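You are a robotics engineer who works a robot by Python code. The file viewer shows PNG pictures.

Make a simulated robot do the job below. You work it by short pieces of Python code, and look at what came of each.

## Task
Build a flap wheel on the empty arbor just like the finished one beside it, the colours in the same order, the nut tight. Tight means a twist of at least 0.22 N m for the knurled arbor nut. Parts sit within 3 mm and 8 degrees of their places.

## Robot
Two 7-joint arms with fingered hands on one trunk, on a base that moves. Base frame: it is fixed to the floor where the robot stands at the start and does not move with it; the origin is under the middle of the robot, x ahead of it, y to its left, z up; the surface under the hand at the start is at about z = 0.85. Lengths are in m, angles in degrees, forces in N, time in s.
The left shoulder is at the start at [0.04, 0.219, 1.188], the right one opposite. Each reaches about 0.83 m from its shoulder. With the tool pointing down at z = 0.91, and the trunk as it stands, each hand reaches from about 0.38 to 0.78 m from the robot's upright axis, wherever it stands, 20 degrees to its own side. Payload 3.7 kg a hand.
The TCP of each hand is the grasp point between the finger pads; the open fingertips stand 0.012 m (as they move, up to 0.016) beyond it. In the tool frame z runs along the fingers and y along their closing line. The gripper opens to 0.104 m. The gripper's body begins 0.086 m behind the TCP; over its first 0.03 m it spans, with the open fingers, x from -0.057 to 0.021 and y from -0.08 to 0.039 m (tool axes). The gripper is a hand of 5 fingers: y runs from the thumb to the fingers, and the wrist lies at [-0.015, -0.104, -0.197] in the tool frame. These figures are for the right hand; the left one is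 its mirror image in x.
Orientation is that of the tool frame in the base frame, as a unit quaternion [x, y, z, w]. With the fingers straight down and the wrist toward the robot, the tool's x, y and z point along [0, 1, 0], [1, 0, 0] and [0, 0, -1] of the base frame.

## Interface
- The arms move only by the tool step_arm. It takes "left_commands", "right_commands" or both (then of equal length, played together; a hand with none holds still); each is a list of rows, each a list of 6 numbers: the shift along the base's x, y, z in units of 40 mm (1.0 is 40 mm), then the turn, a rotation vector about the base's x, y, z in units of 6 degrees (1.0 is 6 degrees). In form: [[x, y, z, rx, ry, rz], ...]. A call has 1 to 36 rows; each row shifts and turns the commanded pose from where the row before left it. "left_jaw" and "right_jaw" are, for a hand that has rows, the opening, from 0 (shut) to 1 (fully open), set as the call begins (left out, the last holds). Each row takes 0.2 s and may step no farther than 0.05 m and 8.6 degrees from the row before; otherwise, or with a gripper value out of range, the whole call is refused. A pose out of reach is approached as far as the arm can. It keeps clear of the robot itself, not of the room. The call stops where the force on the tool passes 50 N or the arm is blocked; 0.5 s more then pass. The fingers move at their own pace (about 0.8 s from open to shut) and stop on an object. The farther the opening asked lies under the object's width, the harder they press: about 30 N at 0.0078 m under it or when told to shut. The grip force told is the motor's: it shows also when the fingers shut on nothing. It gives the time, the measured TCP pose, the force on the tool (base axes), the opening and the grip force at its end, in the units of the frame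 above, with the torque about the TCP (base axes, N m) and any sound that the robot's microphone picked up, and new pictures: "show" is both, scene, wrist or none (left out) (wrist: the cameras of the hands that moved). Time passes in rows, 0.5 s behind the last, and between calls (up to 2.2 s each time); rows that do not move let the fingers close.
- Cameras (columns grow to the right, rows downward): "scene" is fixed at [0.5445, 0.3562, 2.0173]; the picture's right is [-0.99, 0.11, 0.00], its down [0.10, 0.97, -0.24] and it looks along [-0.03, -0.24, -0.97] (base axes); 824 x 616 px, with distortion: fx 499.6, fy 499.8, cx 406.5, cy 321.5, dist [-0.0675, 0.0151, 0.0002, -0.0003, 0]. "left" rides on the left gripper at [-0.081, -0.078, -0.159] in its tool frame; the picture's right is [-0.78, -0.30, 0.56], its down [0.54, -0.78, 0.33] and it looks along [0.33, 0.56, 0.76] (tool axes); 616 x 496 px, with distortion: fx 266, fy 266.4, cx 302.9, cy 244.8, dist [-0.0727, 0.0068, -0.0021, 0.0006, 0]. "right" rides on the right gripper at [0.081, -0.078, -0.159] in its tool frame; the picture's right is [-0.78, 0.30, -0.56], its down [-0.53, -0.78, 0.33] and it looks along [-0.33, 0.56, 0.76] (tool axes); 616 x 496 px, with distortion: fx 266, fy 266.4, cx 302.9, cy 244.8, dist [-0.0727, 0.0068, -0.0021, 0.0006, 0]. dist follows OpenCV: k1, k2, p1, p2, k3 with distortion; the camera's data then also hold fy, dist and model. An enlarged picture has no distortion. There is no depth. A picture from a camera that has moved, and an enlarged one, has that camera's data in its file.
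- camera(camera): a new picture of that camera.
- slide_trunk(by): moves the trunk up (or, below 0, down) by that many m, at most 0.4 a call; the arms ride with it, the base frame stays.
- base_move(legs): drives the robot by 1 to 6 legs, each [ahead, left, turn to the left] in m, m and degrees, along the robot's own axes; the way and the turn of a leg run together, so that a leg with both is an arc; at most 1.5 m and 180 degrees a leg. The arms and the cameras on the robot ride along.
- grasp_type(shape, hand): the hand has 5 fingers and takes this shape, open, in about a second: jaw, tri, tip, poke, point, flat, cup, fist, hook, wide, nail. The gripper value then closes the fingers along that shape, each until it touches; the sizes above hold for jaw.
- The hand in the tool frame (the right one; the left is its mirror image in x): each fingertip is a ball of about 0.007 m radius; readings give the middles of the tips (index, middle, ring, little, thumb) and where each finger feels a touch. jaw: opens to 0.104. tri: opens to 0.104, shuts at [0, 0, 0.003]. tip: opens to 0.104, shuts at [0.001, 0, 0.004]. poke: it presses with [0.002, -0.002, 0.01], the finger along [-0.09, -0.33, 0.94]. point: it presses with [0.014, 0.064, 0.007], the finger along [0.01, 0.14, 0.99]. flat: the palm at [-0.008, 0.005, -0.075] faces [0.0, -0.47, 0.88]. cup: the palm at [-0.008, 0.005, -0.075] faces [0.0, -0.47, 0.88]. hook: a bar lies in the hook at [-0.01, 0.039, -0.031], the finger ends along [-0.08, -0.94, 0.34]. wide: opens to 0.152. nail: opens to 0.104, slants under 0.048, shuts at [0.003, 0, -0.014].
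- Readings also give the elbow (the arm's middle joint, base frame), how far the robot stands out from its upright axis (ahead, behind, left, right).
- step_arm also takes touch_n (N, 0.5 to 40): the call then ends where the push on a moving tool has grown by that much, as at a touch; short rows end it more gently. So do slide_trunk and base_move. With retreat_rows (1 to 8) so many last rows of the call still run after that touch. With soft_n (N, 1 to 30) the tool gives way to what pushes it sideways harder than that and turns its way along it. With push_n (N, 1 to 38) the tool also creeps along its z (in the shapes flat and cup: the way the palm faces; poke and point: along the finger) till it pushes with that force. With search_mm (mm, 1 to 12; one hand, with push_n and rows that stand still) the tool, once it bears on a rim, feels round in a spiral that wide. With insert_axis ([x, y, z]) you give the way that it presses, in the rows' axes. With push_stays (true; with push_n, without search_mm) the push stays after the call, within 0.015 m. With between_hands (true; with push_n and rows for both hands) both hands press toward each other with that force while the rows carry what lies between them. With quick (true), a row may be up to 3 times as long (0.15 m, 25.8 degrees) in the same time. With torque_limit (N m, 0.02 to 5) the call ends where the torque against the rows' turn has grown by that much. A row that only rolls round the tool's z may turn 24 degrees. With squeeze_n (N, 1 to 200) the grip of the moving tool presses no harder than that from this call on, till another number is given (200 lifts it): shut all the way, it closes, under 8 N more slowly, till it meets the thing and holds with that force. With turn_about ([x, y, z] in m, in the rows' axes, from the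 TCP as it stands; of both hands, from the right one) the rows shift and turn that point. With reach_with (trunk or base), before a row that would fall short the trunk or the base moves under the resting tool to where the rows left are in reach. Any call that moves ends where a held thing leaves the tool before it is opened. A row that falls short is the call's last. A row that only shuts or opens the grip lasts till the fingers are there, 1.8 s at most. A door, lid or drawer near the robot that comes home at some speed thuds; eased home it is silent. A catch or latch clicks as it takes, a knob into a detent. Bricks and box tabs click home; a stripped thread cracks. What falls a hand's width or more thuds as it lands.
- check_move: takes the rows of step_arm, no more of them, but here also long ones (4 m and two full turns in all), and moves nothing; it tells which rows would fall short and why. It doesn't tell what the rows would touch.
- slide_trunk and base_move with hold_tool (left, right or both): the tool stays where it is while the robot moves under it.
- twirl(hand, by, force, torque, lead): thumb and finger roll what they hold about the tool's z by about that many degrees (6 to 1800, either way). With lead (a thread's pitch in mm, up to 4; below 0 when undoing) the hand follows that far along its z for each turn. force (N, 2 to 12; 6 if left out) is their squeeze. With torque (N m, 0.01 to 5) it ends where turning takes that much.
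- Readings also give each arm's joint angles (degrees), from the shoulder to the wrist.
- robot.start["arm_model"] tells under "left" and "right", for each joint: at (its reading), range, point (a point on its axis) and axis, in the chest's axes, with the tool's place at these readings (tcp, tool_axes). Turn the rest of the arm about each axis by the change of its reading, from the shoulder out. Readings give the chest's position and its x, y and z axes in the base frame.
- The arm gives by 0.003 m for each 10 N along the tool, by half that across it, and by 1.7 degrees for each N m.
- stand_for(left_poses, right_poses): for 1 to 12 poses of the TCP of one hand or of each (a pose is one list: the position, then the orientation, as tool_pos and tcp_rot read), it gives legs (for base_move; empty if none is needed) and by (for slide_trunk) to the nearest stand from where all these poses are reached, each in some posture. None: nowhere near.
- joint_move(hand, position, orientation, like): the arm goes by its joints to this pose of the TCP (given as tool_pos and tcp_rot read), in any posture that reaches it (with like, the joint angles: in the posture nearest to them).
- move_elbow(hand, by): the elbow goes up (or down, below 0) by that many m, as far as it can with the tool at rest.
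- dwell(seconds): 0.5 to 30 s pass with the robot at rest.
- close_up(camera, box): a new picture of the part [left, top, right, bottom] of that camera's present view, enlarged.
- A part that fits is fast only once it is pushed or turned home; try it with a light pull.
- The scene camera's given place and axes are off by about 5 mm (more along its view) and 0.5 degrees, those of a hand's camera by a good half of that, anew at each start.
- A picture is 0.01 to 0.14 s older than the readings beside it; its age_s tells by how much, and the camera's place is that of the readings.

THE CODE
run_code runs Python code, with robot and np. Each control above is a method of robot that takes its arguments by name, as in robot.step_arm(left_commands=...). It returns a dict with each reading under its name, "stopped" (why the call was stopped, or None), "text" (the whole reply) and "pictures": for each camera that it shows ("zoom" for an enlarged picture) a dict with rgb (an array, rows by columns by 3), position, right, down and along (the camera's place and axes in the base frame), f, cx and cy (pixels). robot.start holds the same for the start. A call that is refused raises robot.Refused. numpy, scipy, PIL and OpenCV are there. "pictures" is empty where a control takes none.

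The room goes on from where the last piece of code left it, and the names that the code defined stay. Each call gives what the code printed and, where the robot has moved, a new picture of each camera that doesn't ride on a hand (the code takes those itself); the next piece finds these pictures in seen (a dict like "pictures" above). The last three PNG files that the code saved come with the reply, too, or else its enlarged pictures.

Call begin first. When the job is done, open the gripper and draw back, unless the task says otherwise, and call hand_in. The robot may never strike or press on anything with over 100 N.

Request:
begin()

```text
The code runs in /workdir/runs/start0.
t: 0.0
left_tool_pos: [0.3815, 0.3096, 1.1473]
left_tcp_rot: [0.707, 0.707, -0.001, 0.002]
left_force: [0.1, -0.1, 0.4]
left_moment: [-0.04, 0.02, 0.02]
left_width: 0.1037
left_finger_force: 0.2
left_shape: jaw
left_fingertips: [[-0.0061, 0.0578, 0.0031], [0.0113, 0.0589, 0.0041], [0.0281, 0.0598, -0.0002], [0.0434, 0.0565, -0.019], [-0.0007, -0.0587, 0.002]]
left_joint angles: [-0.5, 109.3, 26.5, 128.5, 94.4, -70.9, 48.2]
left_elbow: [0.0579, 0.5186, 1.3046]
right_tool_pos: [0.4263, 0.0043, 1.241]
right_tcp_rot: [0.707, 0.707, -0.002, 0.0]
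right_force: [-0.2, -0.9, 0.7]
right_moment: [0.0, -0.05, -0.02]
right_width: 0.1038
right_finger_force: 0.1
right_shape: jaw
right_fingertips: [[0.0056, 0.0585, 0.0026], [-0.0111, 0.0591, 0.004], [-0.0279, 0.0587, -0.0002], [-0.0432, 0.0571, -0.0191], [0.0001, -0.0589, 0.0022]]
right_joint angles: [137.5, 17.6, -96.7, 98.3, -80.6, 85.1, -100.3]
right_elbow: [0.2508, -0.2957, 1.414]
trunk travel left (down, up): [-0.425, 0.046]
robot x, y, heading: [0.0007, 0.0016, 0.1]
stands out: [0.503, 0.326, 0.594, 0.353]
chest position: [0.0011, 0.001, 1.1869]
chest axes: [[1.0, 0.0, -0.0013], [0.0, 1.0, -0.0015], [0.0013, 0.0015, 1.0]]
at 0 s; pictures: scene
```

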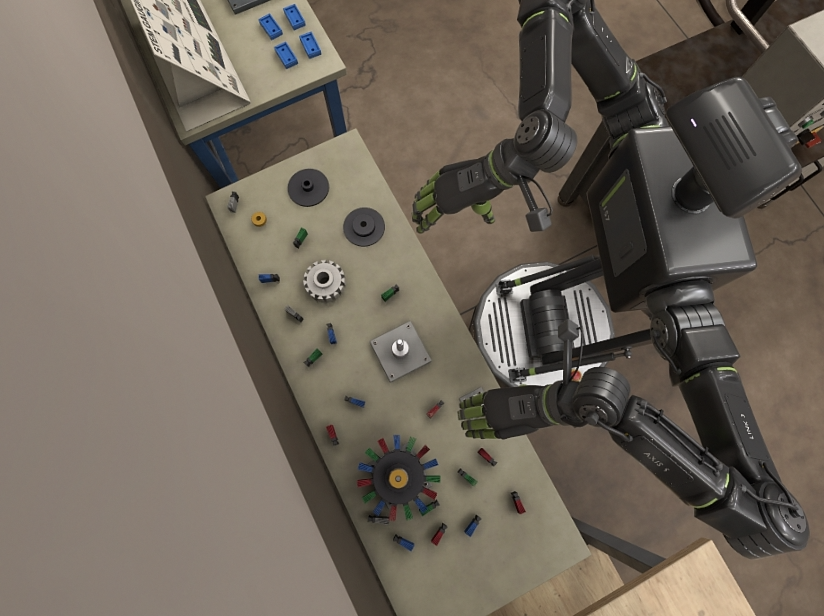

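```python
from PIL import Image
print(robot.start.keys())
print({k:(v if k!='rgb' else v.shape) for k,v in robot.start['pictures']['scene'].items()})
print(robot.start['arm_model'])
def save(p,name):
    Image.fromarray(p['rgb']).save(name)
r=robot.close_up(camera='scene',box=[200,150,420,330]); save(r['pictures']['zoom'],'a.png')
print({k:(v if k!='rgb' else v.shape) for k,v in r['pictures']['zoom'].items()})
r=robot.close_up(camera='scene',box=[290,270,480,430]); save(r['pictures']['zoom'],'b.png')
r=robot.close_up(camera='scene',box=[330,410,540,570]); save(r['pictures']['zoom'],'c.png')
```

```text
dict_keys(['stopped', 'text', 't', 'left_tool_pos', 'left_tcp_rot', 'left_force', 'left_moment', 'left_width', 'left_finger_force', 'left_shape', 'left_fingertips', 'left_joint angles', 'left_elbow', 'right_tool_pos', 'right_tcp_rot', 'right_force', 'right_moment', 'right_width', 'right_finger_force', 'right_shape', 'right_fingertips', 'right_joint angles', 'right_elbow', 'trunk travel left (down, up)', 'robot x, y, heading', 'stands out', 'chest position', 'chest axes', 'pictures', 'arm_model'])
{'position': array([0.5445, 0.3562, 2.0173]), 'right': array([-0.9944,  0.1057,  0.    ]), 'down': array([ 0.1026,  0.9657, -0.2386]), 'along': array([-0.0252, -0.2373, -0.9711]), 'f': 499.6, 'cx': 406.5, 'cy': 321.5, 'fy': 499.8, 'dist': array([-0.0675,  0.0151,  0.0002, -0.0003,  0.    ]), 'model': 'radial', 'age_s': 0.125, 'rgb': (616, 824, 3)}
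{'left': {'at': [-0.48, 109.26, 26.53, 128.53, 94.44, -70.92, 48.18], 'range': [[-66.0, 170.0], [-23.0, 147.0], [-147.0, 147.0], [2.0, 144.0], [-164.0, 164.0], [-115.0, 115.0], [-172.0, 172.0]], 'point': [[0.0385, 0.1488, 0.0009], [0.0385, 0.2173, 0.001], [0.0388, 0.3071, 0.0325], [0.0572, 0.5136, 0.1144], [0.1341, 0.4606, 0.1358], [0.2736, 0.3205, 0.1594], [0.3068, 0.3207, 0.1155]], 'axis': [[0.0, -1.0, -0.0015], [1.0, 0.0, -0.0071], [-0.0023, -0.9435, -0.3313], [0.4407, 0.2964, -0.8473], [-0.7007, 0.7036, -0.1184], [-0.5935, -0.6669, -0.4506], [-0.6033, -0.0021, 0.7975]], 'slides': [False, False, False, False, False, False, False], 'tcp': [0.3784, 0.306, -0.0377], 'tool_axes': [[-0.0014, 1.0, 0.0015], [1.0, 0.0014, 0.0018], [0.0018, 0.0015, -1.0]]}, 'right': {'at': [137.47, 17.63, -96.75, 98.26, -80.61, 85.09, -100.33], 'range': [[-66.0, 170.0], [-23.0, 147.0], [-147.0, 147.0], [2.0, 144.0], [-164.0, 164.0], [-115.0, 115.0], [-172.0, 172.0]], 'point': [[0.0385, -0.1525, 0.0004], [0.0385, -0.221, 0.0003], [0.0997, -0.2499, 0.0672], [0.2484, -0.2985, 0.2261], [0.2802, -0.2099, 0.2443], [0.3188, -0.0148, 0.2526], [0.352, -0.0147, 0.2087]], 'axis': [[0.0, -1.0, -0.0015], [0.7378, 0.001, -0.675], [0.6433, -0.304, 0.7027], [-0.7087, 0.1109, 0.6968], [0.1943, 0.9801, 0.0416], [-0.7848, 0.1807, -0.5929], [0.603, 0.0016, -0.7977]], 'slides': [False, False, False, False, False, False, False], 'tcp': [0.4236, 0.0006, 0.0555], 'tool_axes': [[0.0002, 1.0, 0.0021], [1.0, -0.0002, 0.0015], [0.0015, 0.0021, -1.0]]}}
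{'position': array([0.5445, 0.3562, 2.0173]), 'right': array([-0.9944,  0.1057,  0.    ]), 'down': array([ 0.1026,  0.9657, -0.2386]), 'along': array([-0.0252, -0.2373, -0.9711]), 'f': 1671.5, 'cx': 741.1, 'cy': 584.4, 'age_s': 0.125, 'rgb': (613, 824, 3)}
at 0 s; pictures: a.png, b.png, c.png
```

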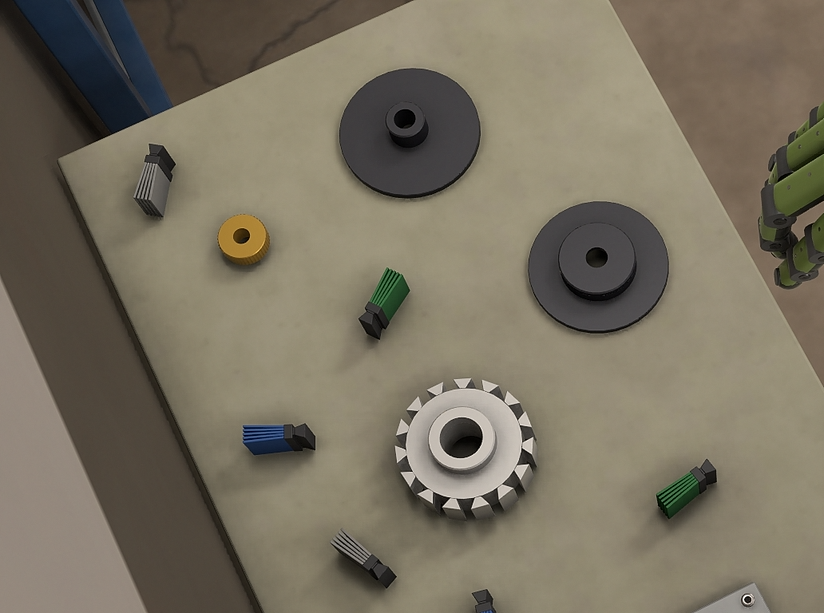

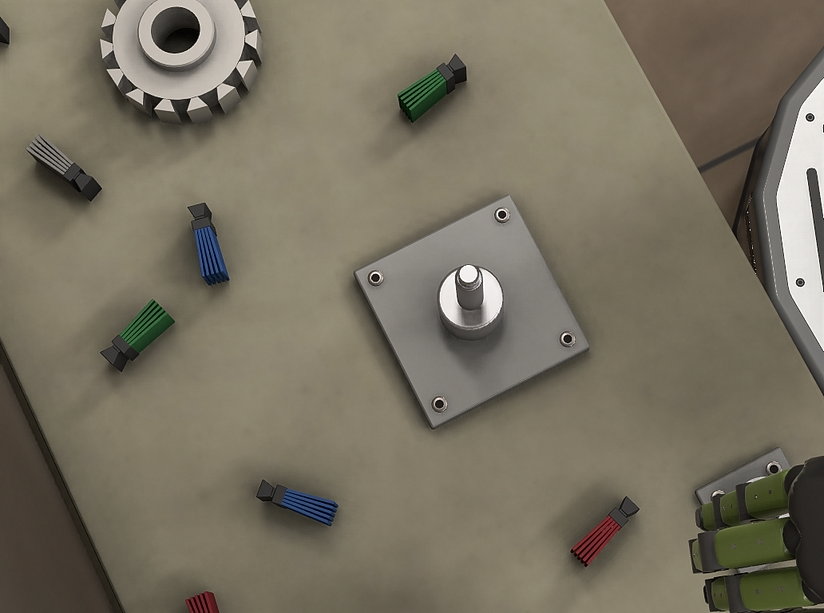

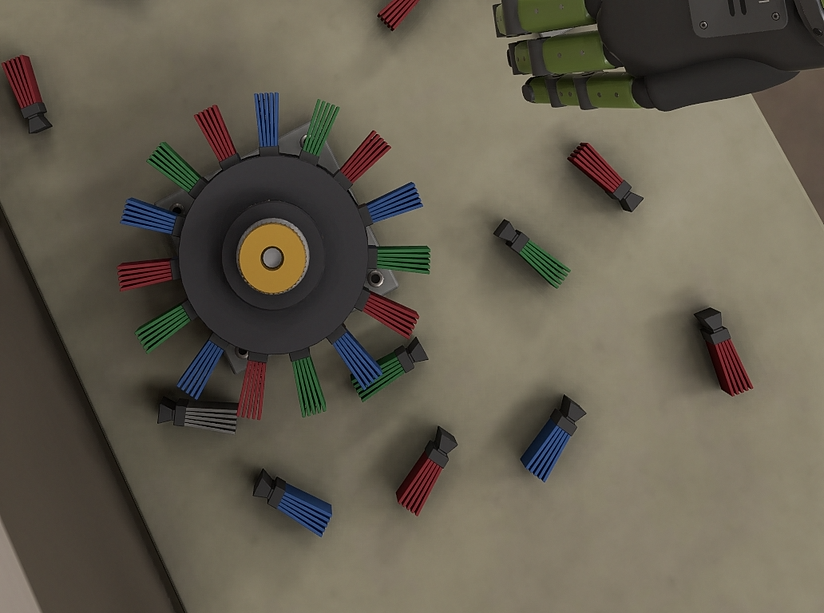

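```python
import cv2, json
from scipy.spatial.transform import Rotation as Rot
np.set_printoptions(precision=4,suppress=True,linewidth=160)
def ray(p,uv):
    uv=np.array(uv,float).reshape(-1,2)
    K=np.array([[p['f'],0,p['cx']],[0,p.get('fy',p['f']),p['cy']],[0,0,1]])
    d=p.get('dist',None)
    if d is None: n=np.c_[(uv[:,0]-p['cx'])/p['f'],(uv[:,1]-p['cy'])/p.get('fy',p['f'])]
    else: n=cv2.undistortPointsIter(uv.reshape(-1,1,2),K,np.array(d),None,None,(cv2.TERM_CRITERIA_COUNT|cv2.TERM_CRITERIA_EPS,50,1e-9)).reshape(-1,2)
    v=n[:,:1]*p['right']+n[:,1:]*p['down']+p['along']
    return v/np.linalg.norm(v,axis=1,keepdims=True)
def onz(p,uv,z):
    v=ray(p,uv); t=(z-p['position'][2])/v[:,2]
    out=p['position']+v*t[:,None]
    return out[0] if len(out)==1 else out
def proj(p,X):
    X=np.array(X,float).reshape(-1,3)-p['position']
    c=np.c_[X@p['right'],X@p['down'],X@p['along']]
    x=c[:,0]/c[:,2]; y=c[:,1]/c[:,2]
    d=p.get('dist',None)
    if d is not None:
        k1,k2,p1,p2,k3=d; r2=x*x+y*y; f=1+k1*r2+k2*r2*r2+k3*r2**3
        x,y=x*f+2*p1*x*y+p2*(r2+2*x*x), y*f+p1*(r2+2*y*y)+2*p2*x*y
    out=np.c_[p['f']*x+p['cx'],p.get('fy',p['f'])*y+p['cy']]
    return out[0] if len(out)==1 else out
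S0=robot.start['pictures']['scene']
for n,uv in dict(arbor=(401,351),done=(398,478),hub=(324,281),d1=(308,188),d2=(364,227),nut=(258,219),c1=(356,129),c2=(206,197),c3=(591,557),plate=(475,395)).items():
    print(n,onz(S0,uv,0.85))
r=robot.camera(camera='left'); save(r['pictures']['left'],'a.png'); print(r['text'])
r=robot.camera(camera='right'); save(r['pictures']['right'],'b.png')
r=robot.close_up(camera='scene',box=[280,240,380,320]); save(r['pictures']['zoom'],'c.png')
```

```text
arbor [0.5348 0.1412 0.85  ]
done [0.5714 0.429  0.85  ]
hub [ 0.7052 -0.0525  0.85  ]
d1 [ 0.7307 -0.3108  0.85  ]
d2 [ 0.5951 -0.1852  0.85  ]
nut [ 0.8632 -0.2375  0.85  ]
c1 [ 0.5929 -0.4733  0.85  ]
c2 [ 0.9979 -0.316   0.85  ]
c3 [0.1664 0.6447 0.85  ]
plate [0.3742 0.263  0.85  ]
taken
at 0 s; pictures: a.png, b.png, c.png
```

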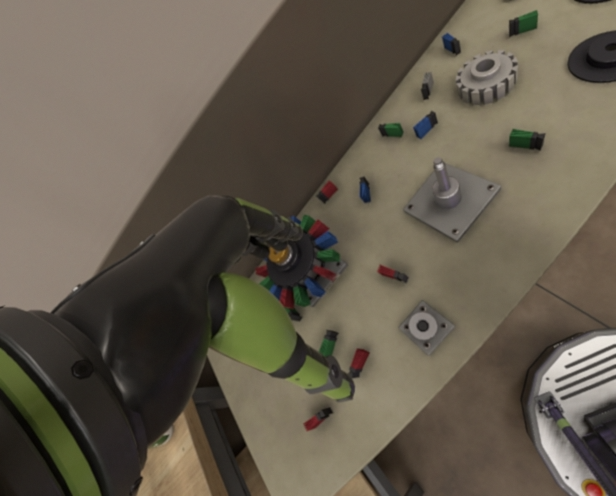

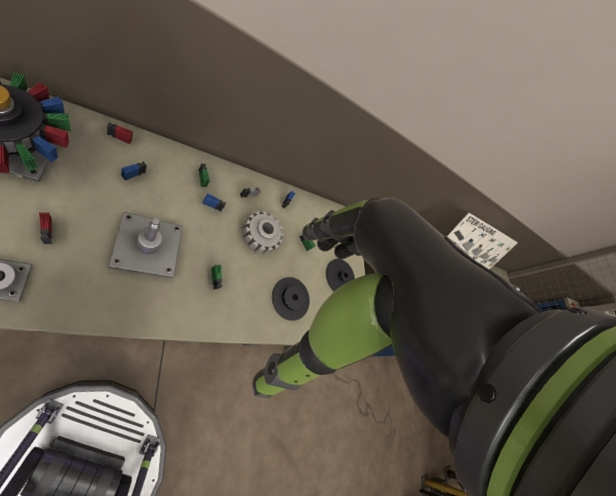

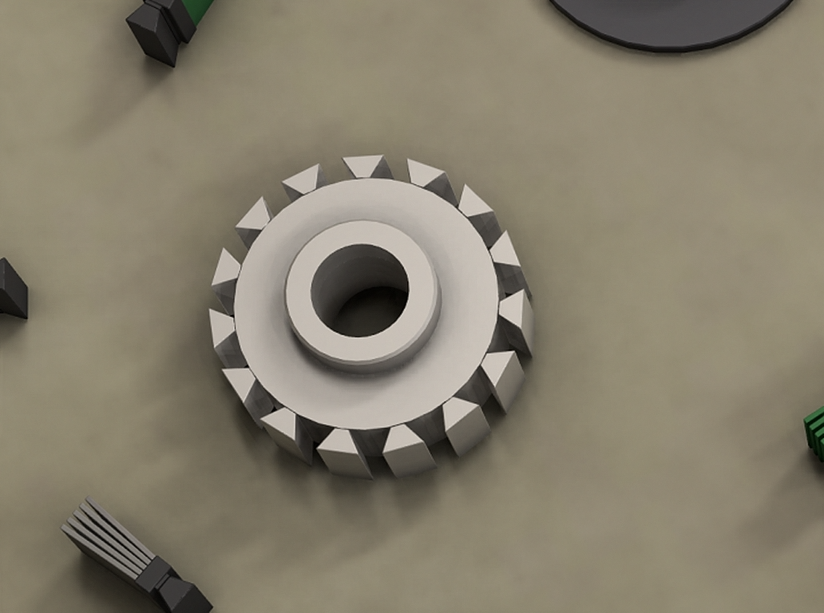

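```python
def zoom(cam,box,name=None):
    r=robot.close_up(camera=cam,box=[int(round(b)) for b in box]); p=r['pictures']['zoom']
    if name: save(p,name)
    return p
zoom('left',[375,285,479,369],'a.png')
zoom('left',[395,150,511,244],'b.png')
zoom('right',[0,60,140,190],'c.png');
```

```text
at 0 s; pictures: a.png, b.png, c.png
```

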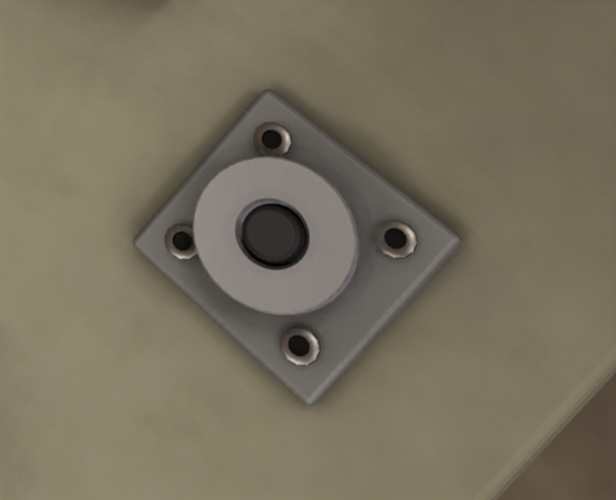

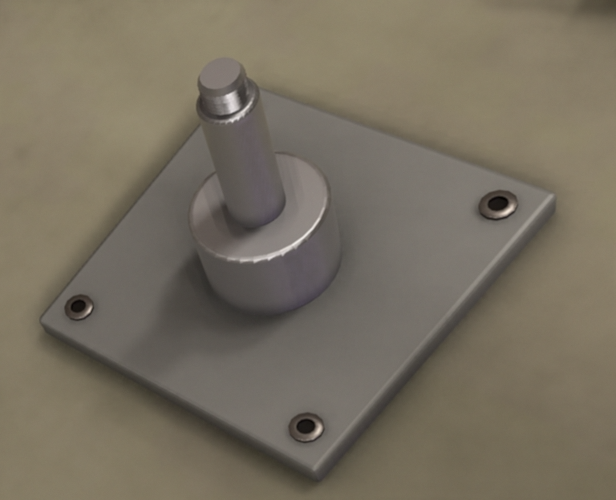

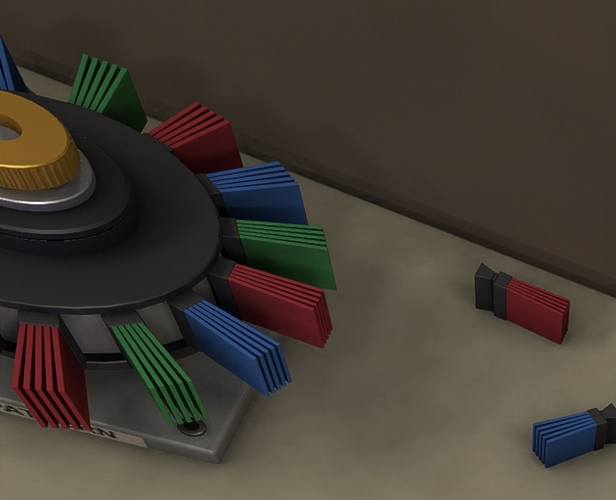

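```python
last=robot.start
def upd(r):
    global last
    if 'left_tool_pos' in r: last=r
    return r
def pos(h): return np.array(last[h+'_tool_pos'],float)
def rot(h): return Rot.from_quat(last[h+'_tcp_rot'])
R0=Rot.from_matrix(np.array([[0,1,0],[1,0,0],[0,0,-1]]).T)
def Rdown(yaw): return Rot.from_euler('z',yaw,degrees=True)*R0
def yaw_of(R):
    y=R.as_matrix()[:,1]; return np.degrees(np.arctan2(y[1],y[0]))
def mkrows(p0,Ra,p1,Rb,step=0.035,astep=7.0,n=None,rv=None):
    d=np.array(p1,float)-p0
    if rv is None: rv=np.degrees((Rb*Ra.inv()).as_rotvec())
    if n is None: n=max(1,int(np.ceil(max(np.linalg.norm(d)/step,np.linalg.norm(rv)/astep)-1e-9)))
    return [list(map(float,np.r_[d/n/0.04,np.array(rv)/n/6]))]*n
def brief(r,h):
    R=Rot.from_quat(r[h+'_tcp_rot']); z=R.as_matrix()[:,2]
    print(f"t={r['t']} {h} pos",np.array(r[h+'_tool_pos']),'yaw %.1f'%yaw_of(R),'z',z.round(3),'F',r[h+'_force'],'M',r[h+'_moment'],'w',r[h+'_width'],'ff',r[h+'_finger_force'],'stop:',r['stopped'])
def step(h,rows,jaw=None,quiet=False,**kw):
    r=None
    for i in range(0,len(rows),36):
        a={h+'_commands':rows[i:i+36]}
        if jaw is not None: a[h+'_jaw']=float(jaw)
        r=upd(robot.step_arm(**a,**kw))
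        if r['stopped']: break
    if not quiet: brief(r,h)
    return r
def go(h,p=None,R=None,jaw=None,step_=0.035,astep=7.0,quiet=False,rv=None,**kw):
    p=pos(h) if p is None else np.array(p,float); R=rot(h) if R is None else R
    return step(h,mkrows(pos(h),rot(h),p,R,step_,astep,rv=rv),jaw,quiet,**kw)
def chk(h,p,R,rv=None):
    rows=mkrows(pos(h),rot(h),p,R,0.1,15,rv=rv)
    r=robot.check_move(**{h+'_commands':rows}); return r['text']
CAM={'left':(np.array([-0.081,-0.078,-0.159]),np.array([0.33,0.56,0.76])),'right':(np.array([0.081,-0.078,-0.159]),np.array([-0.33,0.56,0.76]))}
def pic(cam,name=None):
    p=robot.camera(camera=cam)['pictures'][cam]
    if name: save(p,name)
    return p
print(chk('left',[0.40,0.42,0.98],Rdown(0)))
print(chk('right',[0.50,0.20,1.0],Rdown(60)))
print(chk('left',[0.40,0.32,0.93],Rdown(0)))
```

```text
every row is in reach
left fingertips at the last pose, as now bent (base frame): [[0.457, 0.413, 0.978], [0.458, 0.43, 0.977], [0.459, 0.447, 0.981], [0.456, 0.462, 1.0], [0.34, 0.419, 0.979]]
every row is in reach
right fingertips at the last pose, as now bent (base frame): [[0.523, 0.252, 0.999], [0.538, 0.244, 0.998], [0.553, 0.236, 1.002], [0.565, 0.226, 1.021], [0.469, 0.148, 0.999]]
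every row is in reach
left fingertips at the last pose, as now bent (base frame): [[0.457, 0.313, 0.928], [0.458, 0.33, 0.928], [0.459, 0.347, 0.932], [0.456, 0.362, 0.951], [0.34, 0.319, 0.93]]
at 0 s; pictures: scene
```

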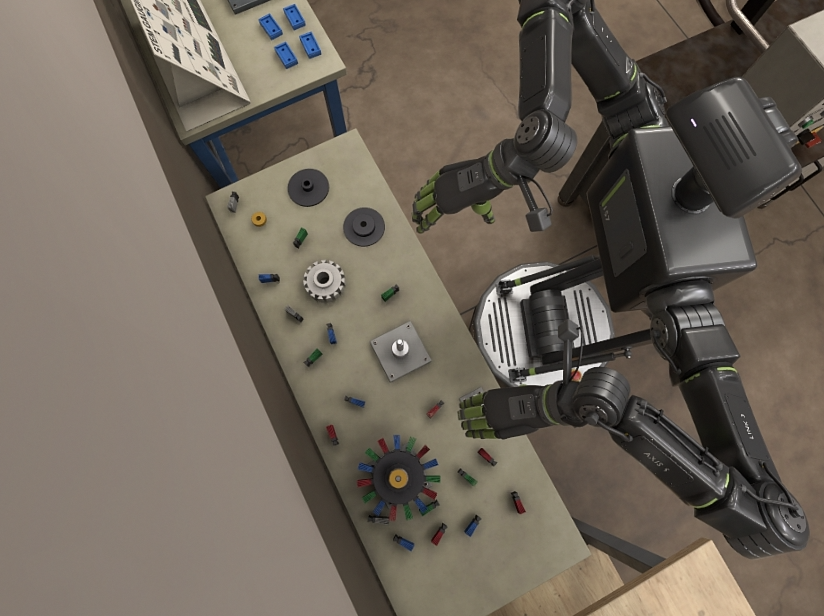

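```python
r=upd(robot.grasp_type(shape='tip',hand='left')); print(r['text'])
r=upd(robot.grasp_type(shape='nail',hand='right')); print(r['right_fingertips'])
Z=[[0,0,0,0,0,0]]
for j in (0.5,0.3,0.15,0.1):
    r=upd(robot.step_arm(left_commands=Z*3,right_commands=Z*3,left_jaw=j,right_jaw=j))
    print(j,'L',r['left_width'],r['left_fingertips']); print(j,'R',r['right_width'],r['right_fingertips'])
print(r['text'])
pic('left','a.png');pic('right','b.png');
```

```text
t: 0.9
left_tool_pos: [0.3814, 0.3099, 1.147]
left_tcp_rot: [0.707, 0.707, -0.002, 0.002]
left_force: [-0.3, 0.2, 0.4]
left_moment: [0.02, -0.02, -0.01]
left_width: 0.1033
left_finger_force: 0.0
left_shape: tip
left_fingertips: [[-0.0007, 0.0586, 0.003], [0.0086, -0.004, -0.0423], [0.0247, -0.0083, -0.0503], [0.0354, -0.0099, -0.0545], [-0.0007, -0.0587, 0.002]]
left_joint angles: [-0.5, 109.2, 26.5, 128.5, 94.5, -70.9, 48.1]
left_elbow: [0.0579, 0.5186, 1.3046]
right_tool_pos: [0.4263, 0.0047, 1.241]
right_tcp_rot: [0.707, 0.707, -0.002, 0.0]
right_force: [0.2, 0.1, -0.1]
right_moment: [-0.01, -0.03, -0.01]
right_width: 0.1038
right_finger_force: 0.0
right_shape: jaw
right_fingertips: [[0.0056, 0.0585, 0.0026], [-0.0111, 0.0591, 0.004], [-0.0279, 0.0587, -0.0002], [-0.0432, 0.0571, -0.0191], [0.0001, -0.0589, 0.0022]]
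right_joint angles: [137.4, 17.5, -96.8, 98.1, -80.6, 85.1, -100.4]
right_elbow: [0.2508, -0.2957, 1.414]
trunk travel left (down, up): [-0.425, 0.046]
robot x, y, heading: [0.0007, 0.0016, 0.1]
stands out: [0.503, 0.326, 0.594, 0.352]
chest position: [0.001, 0.001, 1.1869]
chest axes: [[1.0, 0.0, -0.0012], [0.0, 1.0, -0.0015], [0.0012, 0.0015, 1.0]]
[[0.0017, 0.0576, 0.0028], [-0.0093, -0.0044, -0.0423], [-0.0249, -0.0077, -0.0499], [-0.0364, -0.0093, -0.055], [0.0001, -0.0589, 0.0022]]
0.5 L 0.0505 [[0.0004, 0.0333, 0.0036], [0.0089, -0.0046, -0.047], [0.0257, -0.0071, -0.0546], [0.037, -0.0081, -0.0604], [0.0, -0.0338, 0.0029]]
0.5 R 0.0522 [[-0.0001, 0.0326, -0.0106], [-0.0094, -0.0043, -0.0467], [-0.0253, -0.0058, -0.0555], [-0.0367, -0.0081, -0.062], [-0.0001, -0.0334, -0.0117]]
0.3 L 0.0299 [[0.0005, 0.0223, 0.0039], [0.0089, -0.0046, -0.047], [0.0257, -0.0071, -0.0546], [0.0348, -0.0088, -0.0617], [0.0002, -0.0227, 0.0034]]
0.3 R 0.0308 [[0.0025, 0.0237, -0.0131], [-0.0094, -0.0043, -0.0467], [-0.0253, -0.0058, -0.0555], [-0.0365, -0.008, -0.0624], [0.0025, -0.0227, -0.0153]]
0.15 L 0.0136 [[-0.0019, 0.0127, 0.004], [0.0089, -0.0046, -0.047], [0.0251, -0.007, -0.0559], [0.0348, -0.0088, -0.0617], [-0.0004, -0.0144, 0.0037]]
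0.15 R 0.015 [[0.0036, 0.0147, -0.0139], [-0.0094, -0.0043, -0.0467], [-0.0253, -0.0058, -0.0555], [-0.0365, -0.008, -0.0624], [0.0029, -0.0153, -0.0159]]
0.1 L 0.0084 [[-0.0005, 0.0118, 0.0044], [0.0089, -0.0046, -0.047], [0.0247, -0.007, -0.0554], [0.0361, -0.0079, -0.0616], [-0.0008, -0.0128, 0.003]]
0.1 R 0.01 [[0.0029, 0.0113, -0.0137], [-0.0094, -0.0043, -0.0467], [-0.0251, -0.0076, -0.0559], [-0.0364, -0.0073, -0.0615], [0.004, -0.0133, -0.0151]]
t: 8.4
left_tool_pos: [0.3795, 0.3082, 1.1485]
left_tcp_rot: [0.707, 0.707, -0.002, 0.001]
left_force: [0.5, -0.5, 0.0]
left_mean force: [-0.26, -0.17, 0.06]
left_moment: [-0.04, 0.02, -0.02]
left_width: 0.0084
left_finger_force: 0.1
left_shape: tip
left_fingertips: [[-0.0005, 0.0118, 0.0044], [0.0089, -0.0046, -0.047], [0.0247, -0.007, -0.0554], [0.0361, -0.0079, -0.0616], [-0.0008, -0.0128, 0.003]]
left_joint angles: [-0.4, 109.5, 26.7, 128.6, 94.8, -71.0, 48.3]
left_elbow: [0.0594, 0.5142, 1.2994]
right_tool_pos: [0.4259, 0.0034, 1.2426]
right_tcp_rot: [0.707, 0.707, -0.002, 0.0]
right_force: [0.3, 0.0, -0.4]
right_mean force: [-0.06, 0.03, -0.15]
right_moment: [0.03, -0.01, 0.03]
right_width: 0.01
right_finger_force: 0.0
right_shape: nail
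right_fingertips: [[0.0029, 0.0113, -0.0137], [-0.0094, -0.0043, -0.0467], [-0.0251, -0.0076, -0.0559], [-0.0364, -0.0073, -0.0615], [0.004, -0.0133, -0.0151]]
right_joint angles: [137.6, 17.8, -96.7, 98.3, -80.5, 85.3, -100.5]
right_elbow: [0.2491, -0.2978, 1.4122]
left joints allow a turn about the tool's z of: [200.0, -130.0]
right joints allow a turn about the tool's z of: [80.0, -60.0]
trunk travel left (down, up): [-0.425, 0.046]
robot x, y, heading: [0.0007, 0.0016, 0.1]
stands out: [0.482, 0.326, 0.594, 0.354]
chest position: [0.001, 0.001, 1.1869]
chest axes: [[1.0, 0.0, -0.0012], [0.0, 1.0, -0.0015], [0.0012, 0.0015, 1.0]]
at 8 s; pictures: scene, a.png, b.png
```

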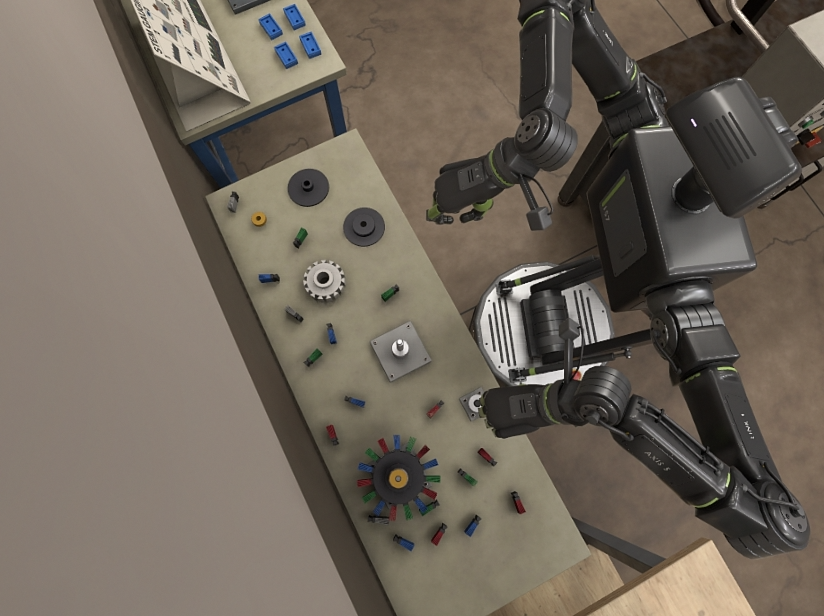

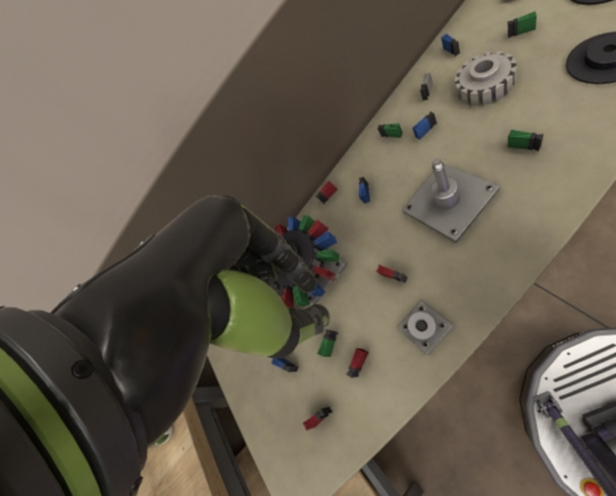

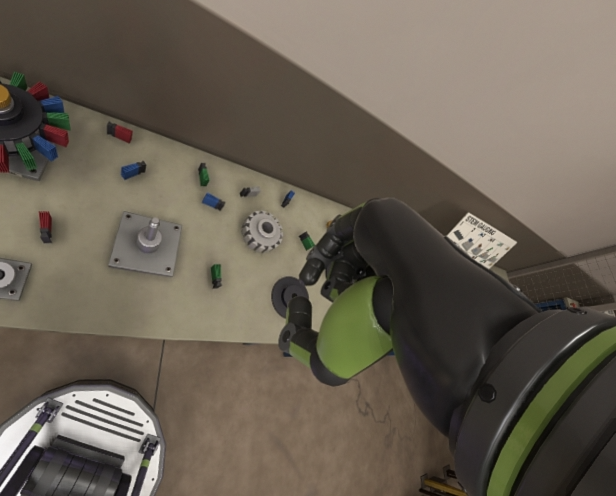

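```python
def Rp(yaw,pitch,roll=0): return Rot.from_euler('z',yaw,degrees=True)*Rot.from_euler('y',-pitch,degrees=True)*Rot.from_euler('x',roll,degrees=True)*R0
r=upd(robot.grasp_type(shape='tip',hand='right'))
for p,R in [([0.50,0.05,0.98],Rp(30,55)),([0.50,0.10,0.99],Rp(40,55)),([0.52,0.03,0.97],Rp(30,60))]:
    print(chk('right',p,R))
```

```text
right hand would fall short: row 4, 5 (row 4: joint 5 at its end (1 is at the shoulder); short by 0.036 m and 8.0 degrees; another posture of the arm reaches the last pose; with reach_with the robot looks for a place from which the rows are in reach)
right fingertips at the last pose, as now bent (base frame): [[0.53, 0.067, 1.025], [0.469, 0.021, 1.004], [0.469, 0.003, 1.006], [0.47, -0.01, 1.009], [0.472, 0.035, 0.931]]
right hand would fall short: row 4, 5 (row 4: joint 5 at its end (1 is at the shoulder); short by 0.04 m and 10.0 degrees; another posture of the arm reaches the last pose; with reach_with the robot looks for a place from which the rows are in reach)
right fingertips at the last pose, as now bent (base frame): [[0.526, 0.122, 1.035], [0.474, 0.066, 1.014], [0.477, 0.048, 1.016], [0.481, 0.036, 1.019], [0.475, 0.08, 0.941]]
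right hand would fall short: row 4, 5 (row 4: joint 5 at its end (1 is at the shoulder); short by 0.051 m and 12.0 degrees; another posture of the arm reaches the last pose; with reach_with the robot looks for a place from which the rows are in reach)
right fingertips at the last pose, as now bent (base frame): [[0.546, 0.045, 1.018], [0.487, 0.0, 0.99], [0.487, -0.018, 0.992], [0.488, -0.031, 0.994], [0.495, 0.017, 0.919]]
at 9 s; pictures: scene
```

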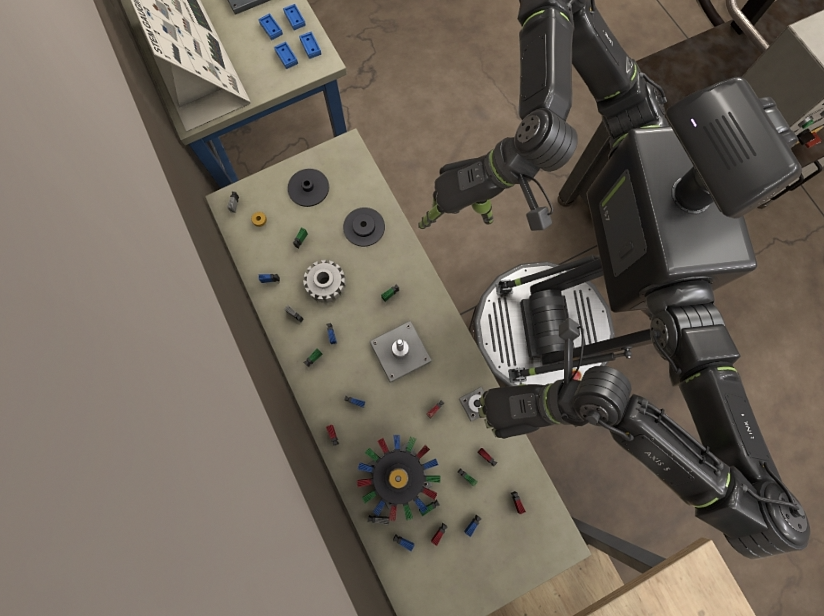

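```python
from scipy.optimize import least_squares
AM=robot.start['arm_model']
def fk(h,q,links=False):
    m=AM[h]; R=np.eye(3); t=np.zeros(3); pts=[]
    for i in range(7):
        a=np.array(m['axis'][i]); a=a/np.linalg.norm(a); p=np.array(m['point'][i])
        pts.append(R@p+t)
        Ri=Rot.from_rotvec(a*np.radians(q[i]-m['at'][i])).as_matrix()
        t=R@(p-Ri@p)+t; R=R@Ri
    P=R@np.array(m['tcp'])+t; T=R@np.array(m['tool_axes']).T
    return (P,T,np.array(pts)) if links else (P,T)
def chest():
    return np.array(last['chest position']),np.array(last['chest axes']).T
def ik(h,p,R,q0,ch=None,w=0.02):
    c,A=ch if ch is not None else chest()
    pc=A.T@(np.array(p)-c); Rc=A.T@R.as_matrix()
    rg=np.array(AM[h]['range']); mid=rg.mean(1); half=(rg[:,1]-rg[:,0])/2
    def f(q):
        P,T=fk(h,q)
        return np.r_[(P-pc)*100,Rot.from_matrix(T@Rc.T).as_rotvec()*30,w*((q-mid)/half)**3*10]
    s=least_squares(f,np.clip(q0,rg[:,0]+1,rg[:,1]-1),bounds=(rg[:,0],rg[:,1]),max_nfev=60)
    e=np.linalg.norm(s.fun[:6]); marg=np.min(np.minimum(s.x-rg[:,0],rg[:,1]-s.x))
    return s.x,e,marg
def iks(h,p,R,n=14,ch=None):
    rg=np.array(AM[h]['range']); rs=np.random.RandomState(0); out=[]
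    for i in range(n):
        q,e,m=ik(h,p,R,rs.uniform(rg[:,0],rg[:,1]),ch)
        if e<0.1 and not any(np.abs(q-o[0]).max()<12 for o in out): out.append((q,e,m))
    return sorted(out,key=lambda o:-o[2])
c,A=chest()
for h in ('left','right'):
    P,T=fk(h,last[h+'_joint angles']); print(h,A@P+c,pos(h))
for h,p,R in [('right',[0.50,0.05,0.98],Rp(30,55)),('right',[0.535,0.14,0.93],Rdown(30)),('left',[0.535,0.14,0.93],Rdown(0)),('left',[0.535,0.14,0.93],Rdown(-60)),('left',[0.535,0.14,0.93],Rdown(60))]:
    print(h,p)
    for q,e,m in iks(h,p,R): print('  ',q.round(0),round(m),'elbow',(A@fk(h,q,True)[2][3]+c).round(2))
```

```text
left [0.3783 0.3057 1.1494] [0.3795 0.3082 1.1485]
right [0.4242 0.0002 1.243 ] [0.4259 0.0034 1.2426]
right [0.5, 0.05, 0.98]
   [ 45.  29. -76. 115. -37. -49.  83.] 29 elbow [ 0.24 -0.36  0.99]
   [ 28.  22. -57. 115. -31. -39.  62.] 29 elbow [ 0.19 -0.33  0.93]
right [0.535, 0.14, 0.93]
   [ 78.   0. -85.  74.  50. -66.  49.] 23 elbow [ 0.35 -0.2   1.12]
   [  90.   -1. -102.   74. -118.   55. -123.] 22 elbow [ 0.36 -0.2   1.18]
   [ 69.  -2. -72.  74.  41. -72.  42.] 21 elbow [ 0.34 -0.19  1.08]
left [0.535, 0.14, 0.93]
   [ 77.  41. -84. 106.  45. -75.  69.] 38 elbow [0.29 0.41 1.13]
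   [  89.   40. -100.  106. -130.   67. -104.] 34 elbow [0.29 0.41 1.18]
   [  79.   41.  -87.  106. -134.   73. -110.] 30 elbow [0.29 0.41 1.14]
   [ 59.  37. -61. 106.  37. -85.  58.] 30 elbow [0.27 0.39 1.06]
   [  35.   10.  -21.  106.    9. -100.   23.] 15 elbow [0.23 0.27 0.94]
   [ 31. -22.   7. 106. 159.  96. 168.] 1 elbow [0.21 0.1  0.94]
left [0.535, 0.14, 0.93]
   [ 66.  43. -65.  90.  84. -62. -20.] 53 elbow [0.27 0.42 1.1 ]
   [ 75.  45. -79.  90. -89.  55. 160.] 12 elbow [0.27 0.43 1.13]
   [  40.    4.   -0.   90.   37. -106.  -44.] 9 elbow [0.26 0.24 0.96]
left [0.535, 0.14, 0.93]
   [ 102.   17. -118.   89. -106.   90.  -48.] 25 elbow [0.34 0.3  1.24]
   [  97.   19. -112.   89.   69.  -95.  131.] 20 elbow [0.34 0.31 1.22]
   [  38.  -13.  -16.   89.  -42. -115.   57.] 0 elbow [0.24 0.14 0.96]
at 9 s; pictures: none, as the robot has not moved
```

```python
def jm(h,p,R,like=None):
    a=dict(hand=h,position=[float(x) for x in p],orientation=[float(x) for x in R.as_quat()])
    if like is not None: a['like']=[float(x) for x in like]
    r=upd(robot.joint_move(**a)); brief(r,h); print(r[h+'_joint angles']); return r
go('right',jaw=0.1)
q,e,m=ik('right',[0.50,-0.03,1.15],Rp(25,50),[45,29,-76,115,-37,-49,83]); print(q,e,m)
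jm('right',[0.50,-0.03,1.15],Rp(25,50),q)
print(chk('right',[0.50,0.04,0.98],Rp(30,55)))
```

```text
t=11.4 right pos [0.4259 0.0034 1.2426] yaw -0.0 z [-0.003 -0.003 -1.   ] F [-0.4, 0.3, -0.3] M [0.02, 0.03, -0.02] w 0.012 ff 0.0 stop: None
[ 61.4182  37.3655 -56.6008 132.77     8.507  -66.526   60.1405] 0.0016725162164796911 11.229992720501741
t=15.7 right pos [ 0.4989 -0.0307  1.1506] yaw 25.2 z [ 0.694  0.325 -0.642] F [-0.8, -0.2, -0.2] M [0.03, -0.02, 0.02] w 0.0109 ff 0.0 stop: None
[88.0, 44.9, -83.8, 133.2, 7.7, -63.7, 83.5]
every row is in reach
right fingertips at the last pose, as now bent (base frame): [[0.509, 0.047, 0.987], [0.471, 0.013, 1.004], [0.471, -0.006, 1.005], [0.471, -0.019, 1.008], [0.497, 0.038, 0.967]]
at 16 s; pictures: scene
```

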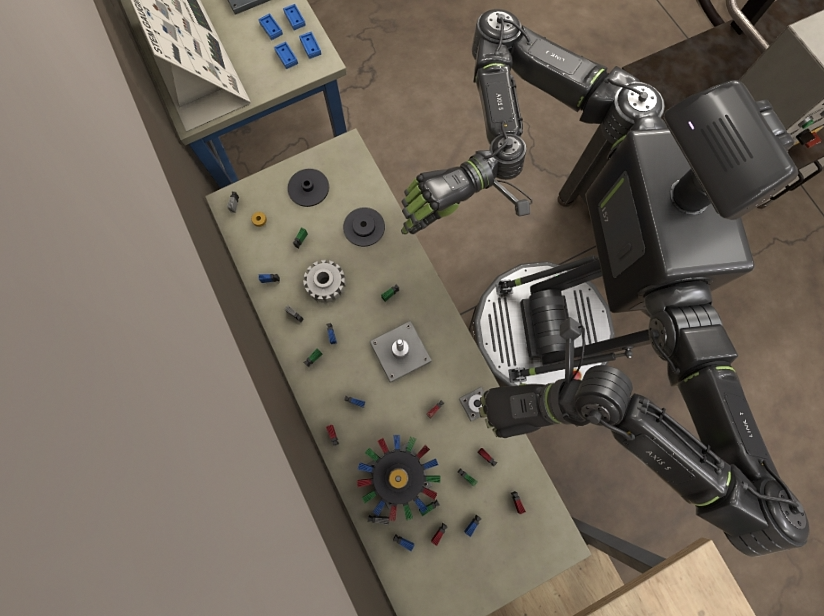

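```python
go('right',[0.47,0.02,0.95],Rp(30,60))
def zoomat(cam,X,half,name=None,p=None):
    p=p or pic(cam); u=proj(p,X); H,W=p['rgb'].shape[:2]
    hx=half; hy=half*H/W
    u=np.array([np.clip(u[0],hx,W-hx),np.clip(u[1],hy,H-hy)])
    return zoom(cam,[u[0]-hx,u[1]-hy,u[0]+hx,u[1]+hy],name)
pS=pic('right','a.png')
zA=zoomat('right',[0.571,0.429,0.90],60,'b.png',pS)
zB=zoomat('right',[0.535,0.141,0.89],60,'c.png',pS)
```

```text
t=17.4 right pos [0.4704 0.0193 0.9501] yaw 30.0 z [ 0.747  0.433 -0.505] F [-0.5, -0.3, 0.1] M [0.01, 0.0, 0.0] w 0.0109 ff 0.0 stop: None
at 17 s; pictures: scene, a.png, b.png, c.png
```

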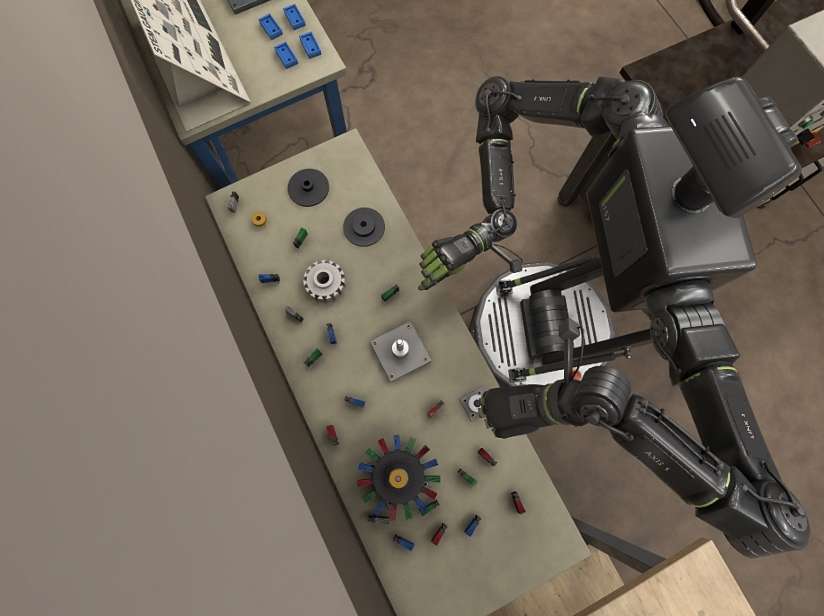

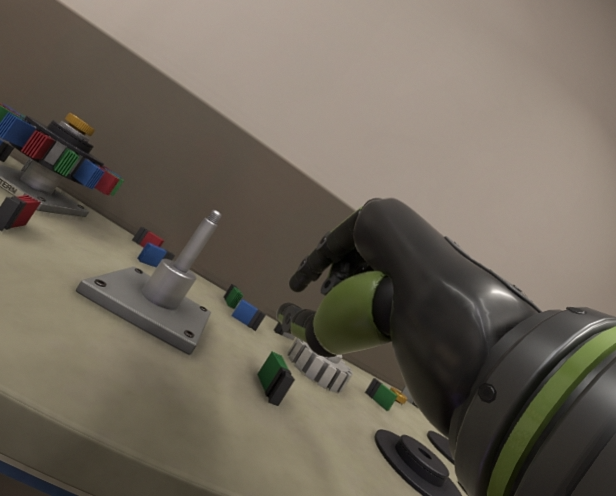

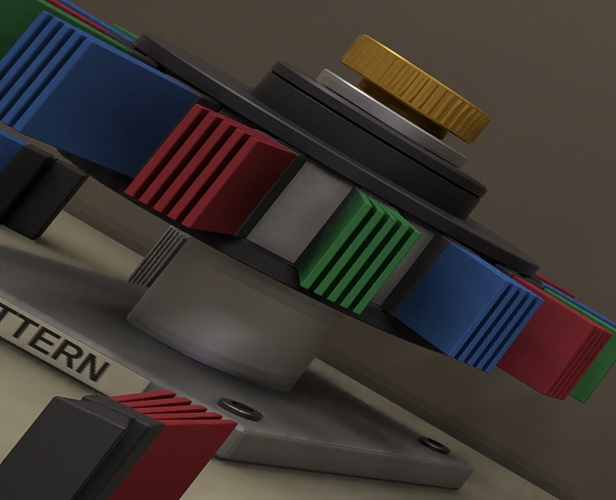

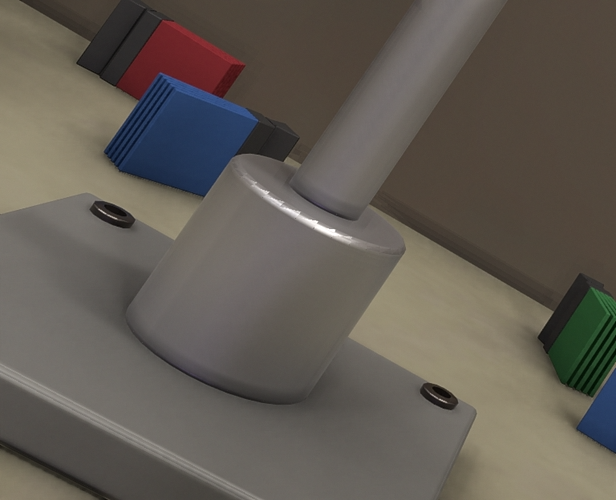

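```python
def rect(p,O,ex,ey,w,h,res):
    # picture of plane through O, ex right, ey up; w,h in m
    nx,ny=int(round(w/res)),int(round(h/res))
    gx=(np.arange(nx)-nx/2)*res; gy=(ny/2-np.arange(ny))*res
    G=np.array(O)+gx[None,:,None]*np.array(ex,float)+gy[:,None,None]*np.array(ey,float)
    uv=proj(p,G.reshape(-1,3)).reshape(ny,nx,2).astype(np.float32)
    return cv2.remap(p['rgb'],uv[...,0],uv[...,1],cv2.INTER_CUBIC)
def gam(im,g=0.65): return (255*(im/255.)**g).astype(np.uint8)
def side(p,O,w,h,res,name=None,grid=0.01):
    d=np.array(O)-p['position']; d[2]=0; d/=np.linalg.norm(d); ex=np.array([d[1],-d[0],0])
    im=gam(rect(p,O,ex,[0,0,1],w,h,res)).copy(); ny,nx=im.shape[:2]
    for z in np.arange(np.ceil((O[2]-h/2)/grid)*grid,O[2]+h/2,grid):
        y=int(round(ny/2-(z-O[2])/res)); cv2.line(im,(0,y),(25,y),(255,255,0),1); cv2.line(im,(nx//2-6,y),(nx//2+6,y),(255,255,0),1); cv2.putText(im,'%.3f'%z,(28,y+4),0,0.4,(255,255,0),1)
    if name: Image.fromarray(im).save(name)
    return im
zA=zoomat('right',[0.571,0.429,0.92],75,None,pS)
zB=zoomat('right',[0.535,0.141,0.90],100,None,pS)
side(zA,[0.571,0.429,0.91],0.2,0.14,0.0002,'a.png')
side(zB,[0.535,0.141,0.91],0.2,0.14,0.0002,'b.png')
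zz=zoom('right',[240,325,344,409],'c.png')
```

```text
at 17 s; pictures: a.png, b.png, c.png
```

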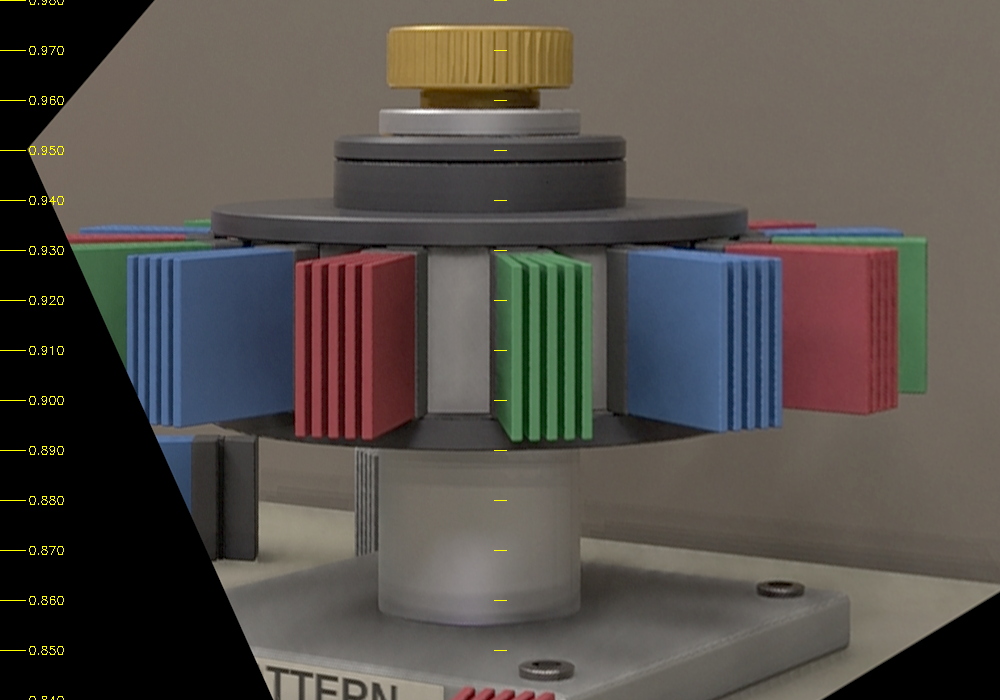

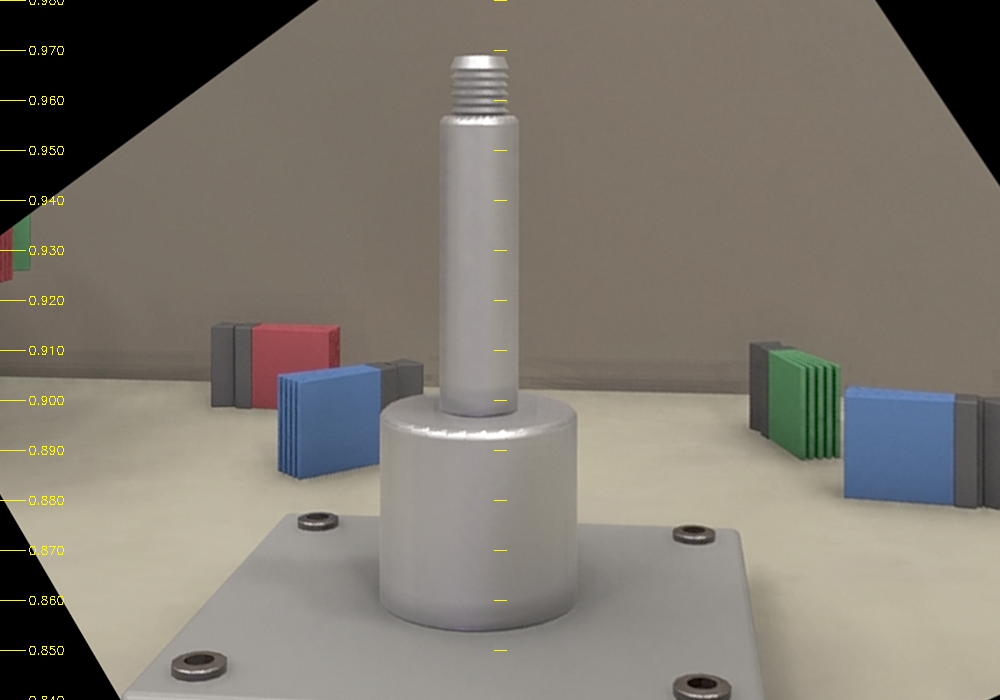

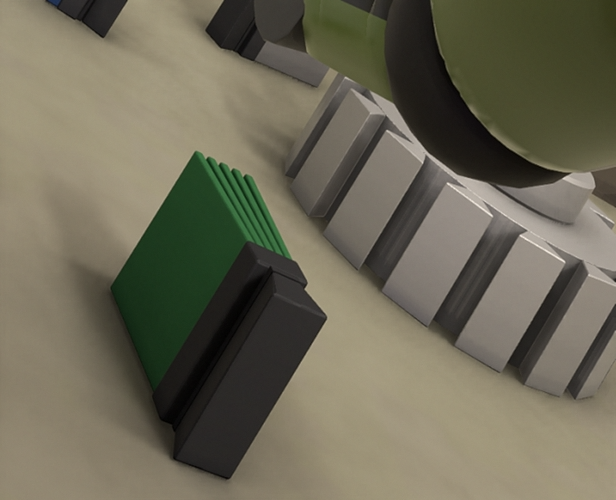

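```python
zs=zoom('scene',[290,270,480,430])
SCR=onz(zs,[(375,278),(502,214),(567,339),(439,404)],0.862); print(SCR)
def blob(p,X,rad_m=0.008):
    u=proj(p,X); dist=np.dot(np.array(X)-p['position'],p['along']); rp=rad_m*p['f']/dist
    g=cv2.GaussianBlur(p['rgb'].astype(np.float32).mean(2),(0,0),max(1,rp/25))
    H,W=g.shape; yy,xx=np.mgrid[:H,:W]; m=(xx-u[0])**2+(yy-u[1])**2<rp**2
    if m.sum()<0.7*np.pi*rp*rp: return None
    gs=cv2.GaussianBlur(g,(0,0),rp/8); i=np.argmin(np.where(m,gs,1e9)); y0,x0=divmod(i,W)
    lo=gs[y0,x0]; hi=np.median(g[m]); 
    b=(g<lo+0.22*(hi-lo)).astype(np.uint8)
    k=max(3,int(rp/6)|1); b=cv2.morphologyEx(b,cv2.MORPH_OPEN,cv2.getStructuringElement(cv2.MORPH_ELLIPSE,(k,k)))
    n,lab,st,cen=cv2.connectedComponentsWithStats(b); l=lab[y0,x0]
    if l==0: return None
    area=st[l,4]*(dist/p['f'])**2*1e6
    return cen[l],area
go('right',[0.47,0.02,1.02],Rp(30,30))
go('right',[0.47,0.08,1.0],Rdown(30))
p=pic('right','a.png')
ims=[]
for X in SCR:
    z=zoomat('right',X,52,None,p); b=blob(z,X); print(b)
    im=z['rgb'].copy()
    if b: cv2.drawMarker(im,tuple(int(round(v)) for v in b[0]),(255,0,0),0,10)
    ims.append(im)
Image.fromarray(np.vstack([np.hstack(ims[:2]),np.hstack(ims[2:])])).save('b.png')
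```

```text
[[0.5934 0.1173 0.862 ]
 [0.511  0.0852 0.862 ]
 [0.4798 0.1677 0.862 ]
 [0.5618 0.1992 0.862 ]]
t=18.9 right pos [0.4708 0.02   1.02  ] yaw 30.1 z [ 0.44   0.248 -0.863] F [-0.2, 0.3, -0.4] M [0.03, 0.0, 0.02] w 0.0109 ff 0.0 stop: None
t=20.3 right pos [0.4681 0.0828 0.9977] yaw 29.9 z [-0.004  0.    -1.   ] F [0.1, -0.3, 0.3] M [0.01, 0.02, 0.01] w 0.0109 ff 0.1 stop: None
(array([303.3883, 246.1237]), np.float64(16.71892958403208))
(array([309.2963, 241.3194]), np.float64(18.835496856414803))
(array([306.9515, 249.9806]), np.float64(20.455046052456527))
(array([304.452 , 247.3842]), np.float64(18.668328755912835))
at 20 s; pictures: scene, a.png, b.png
```

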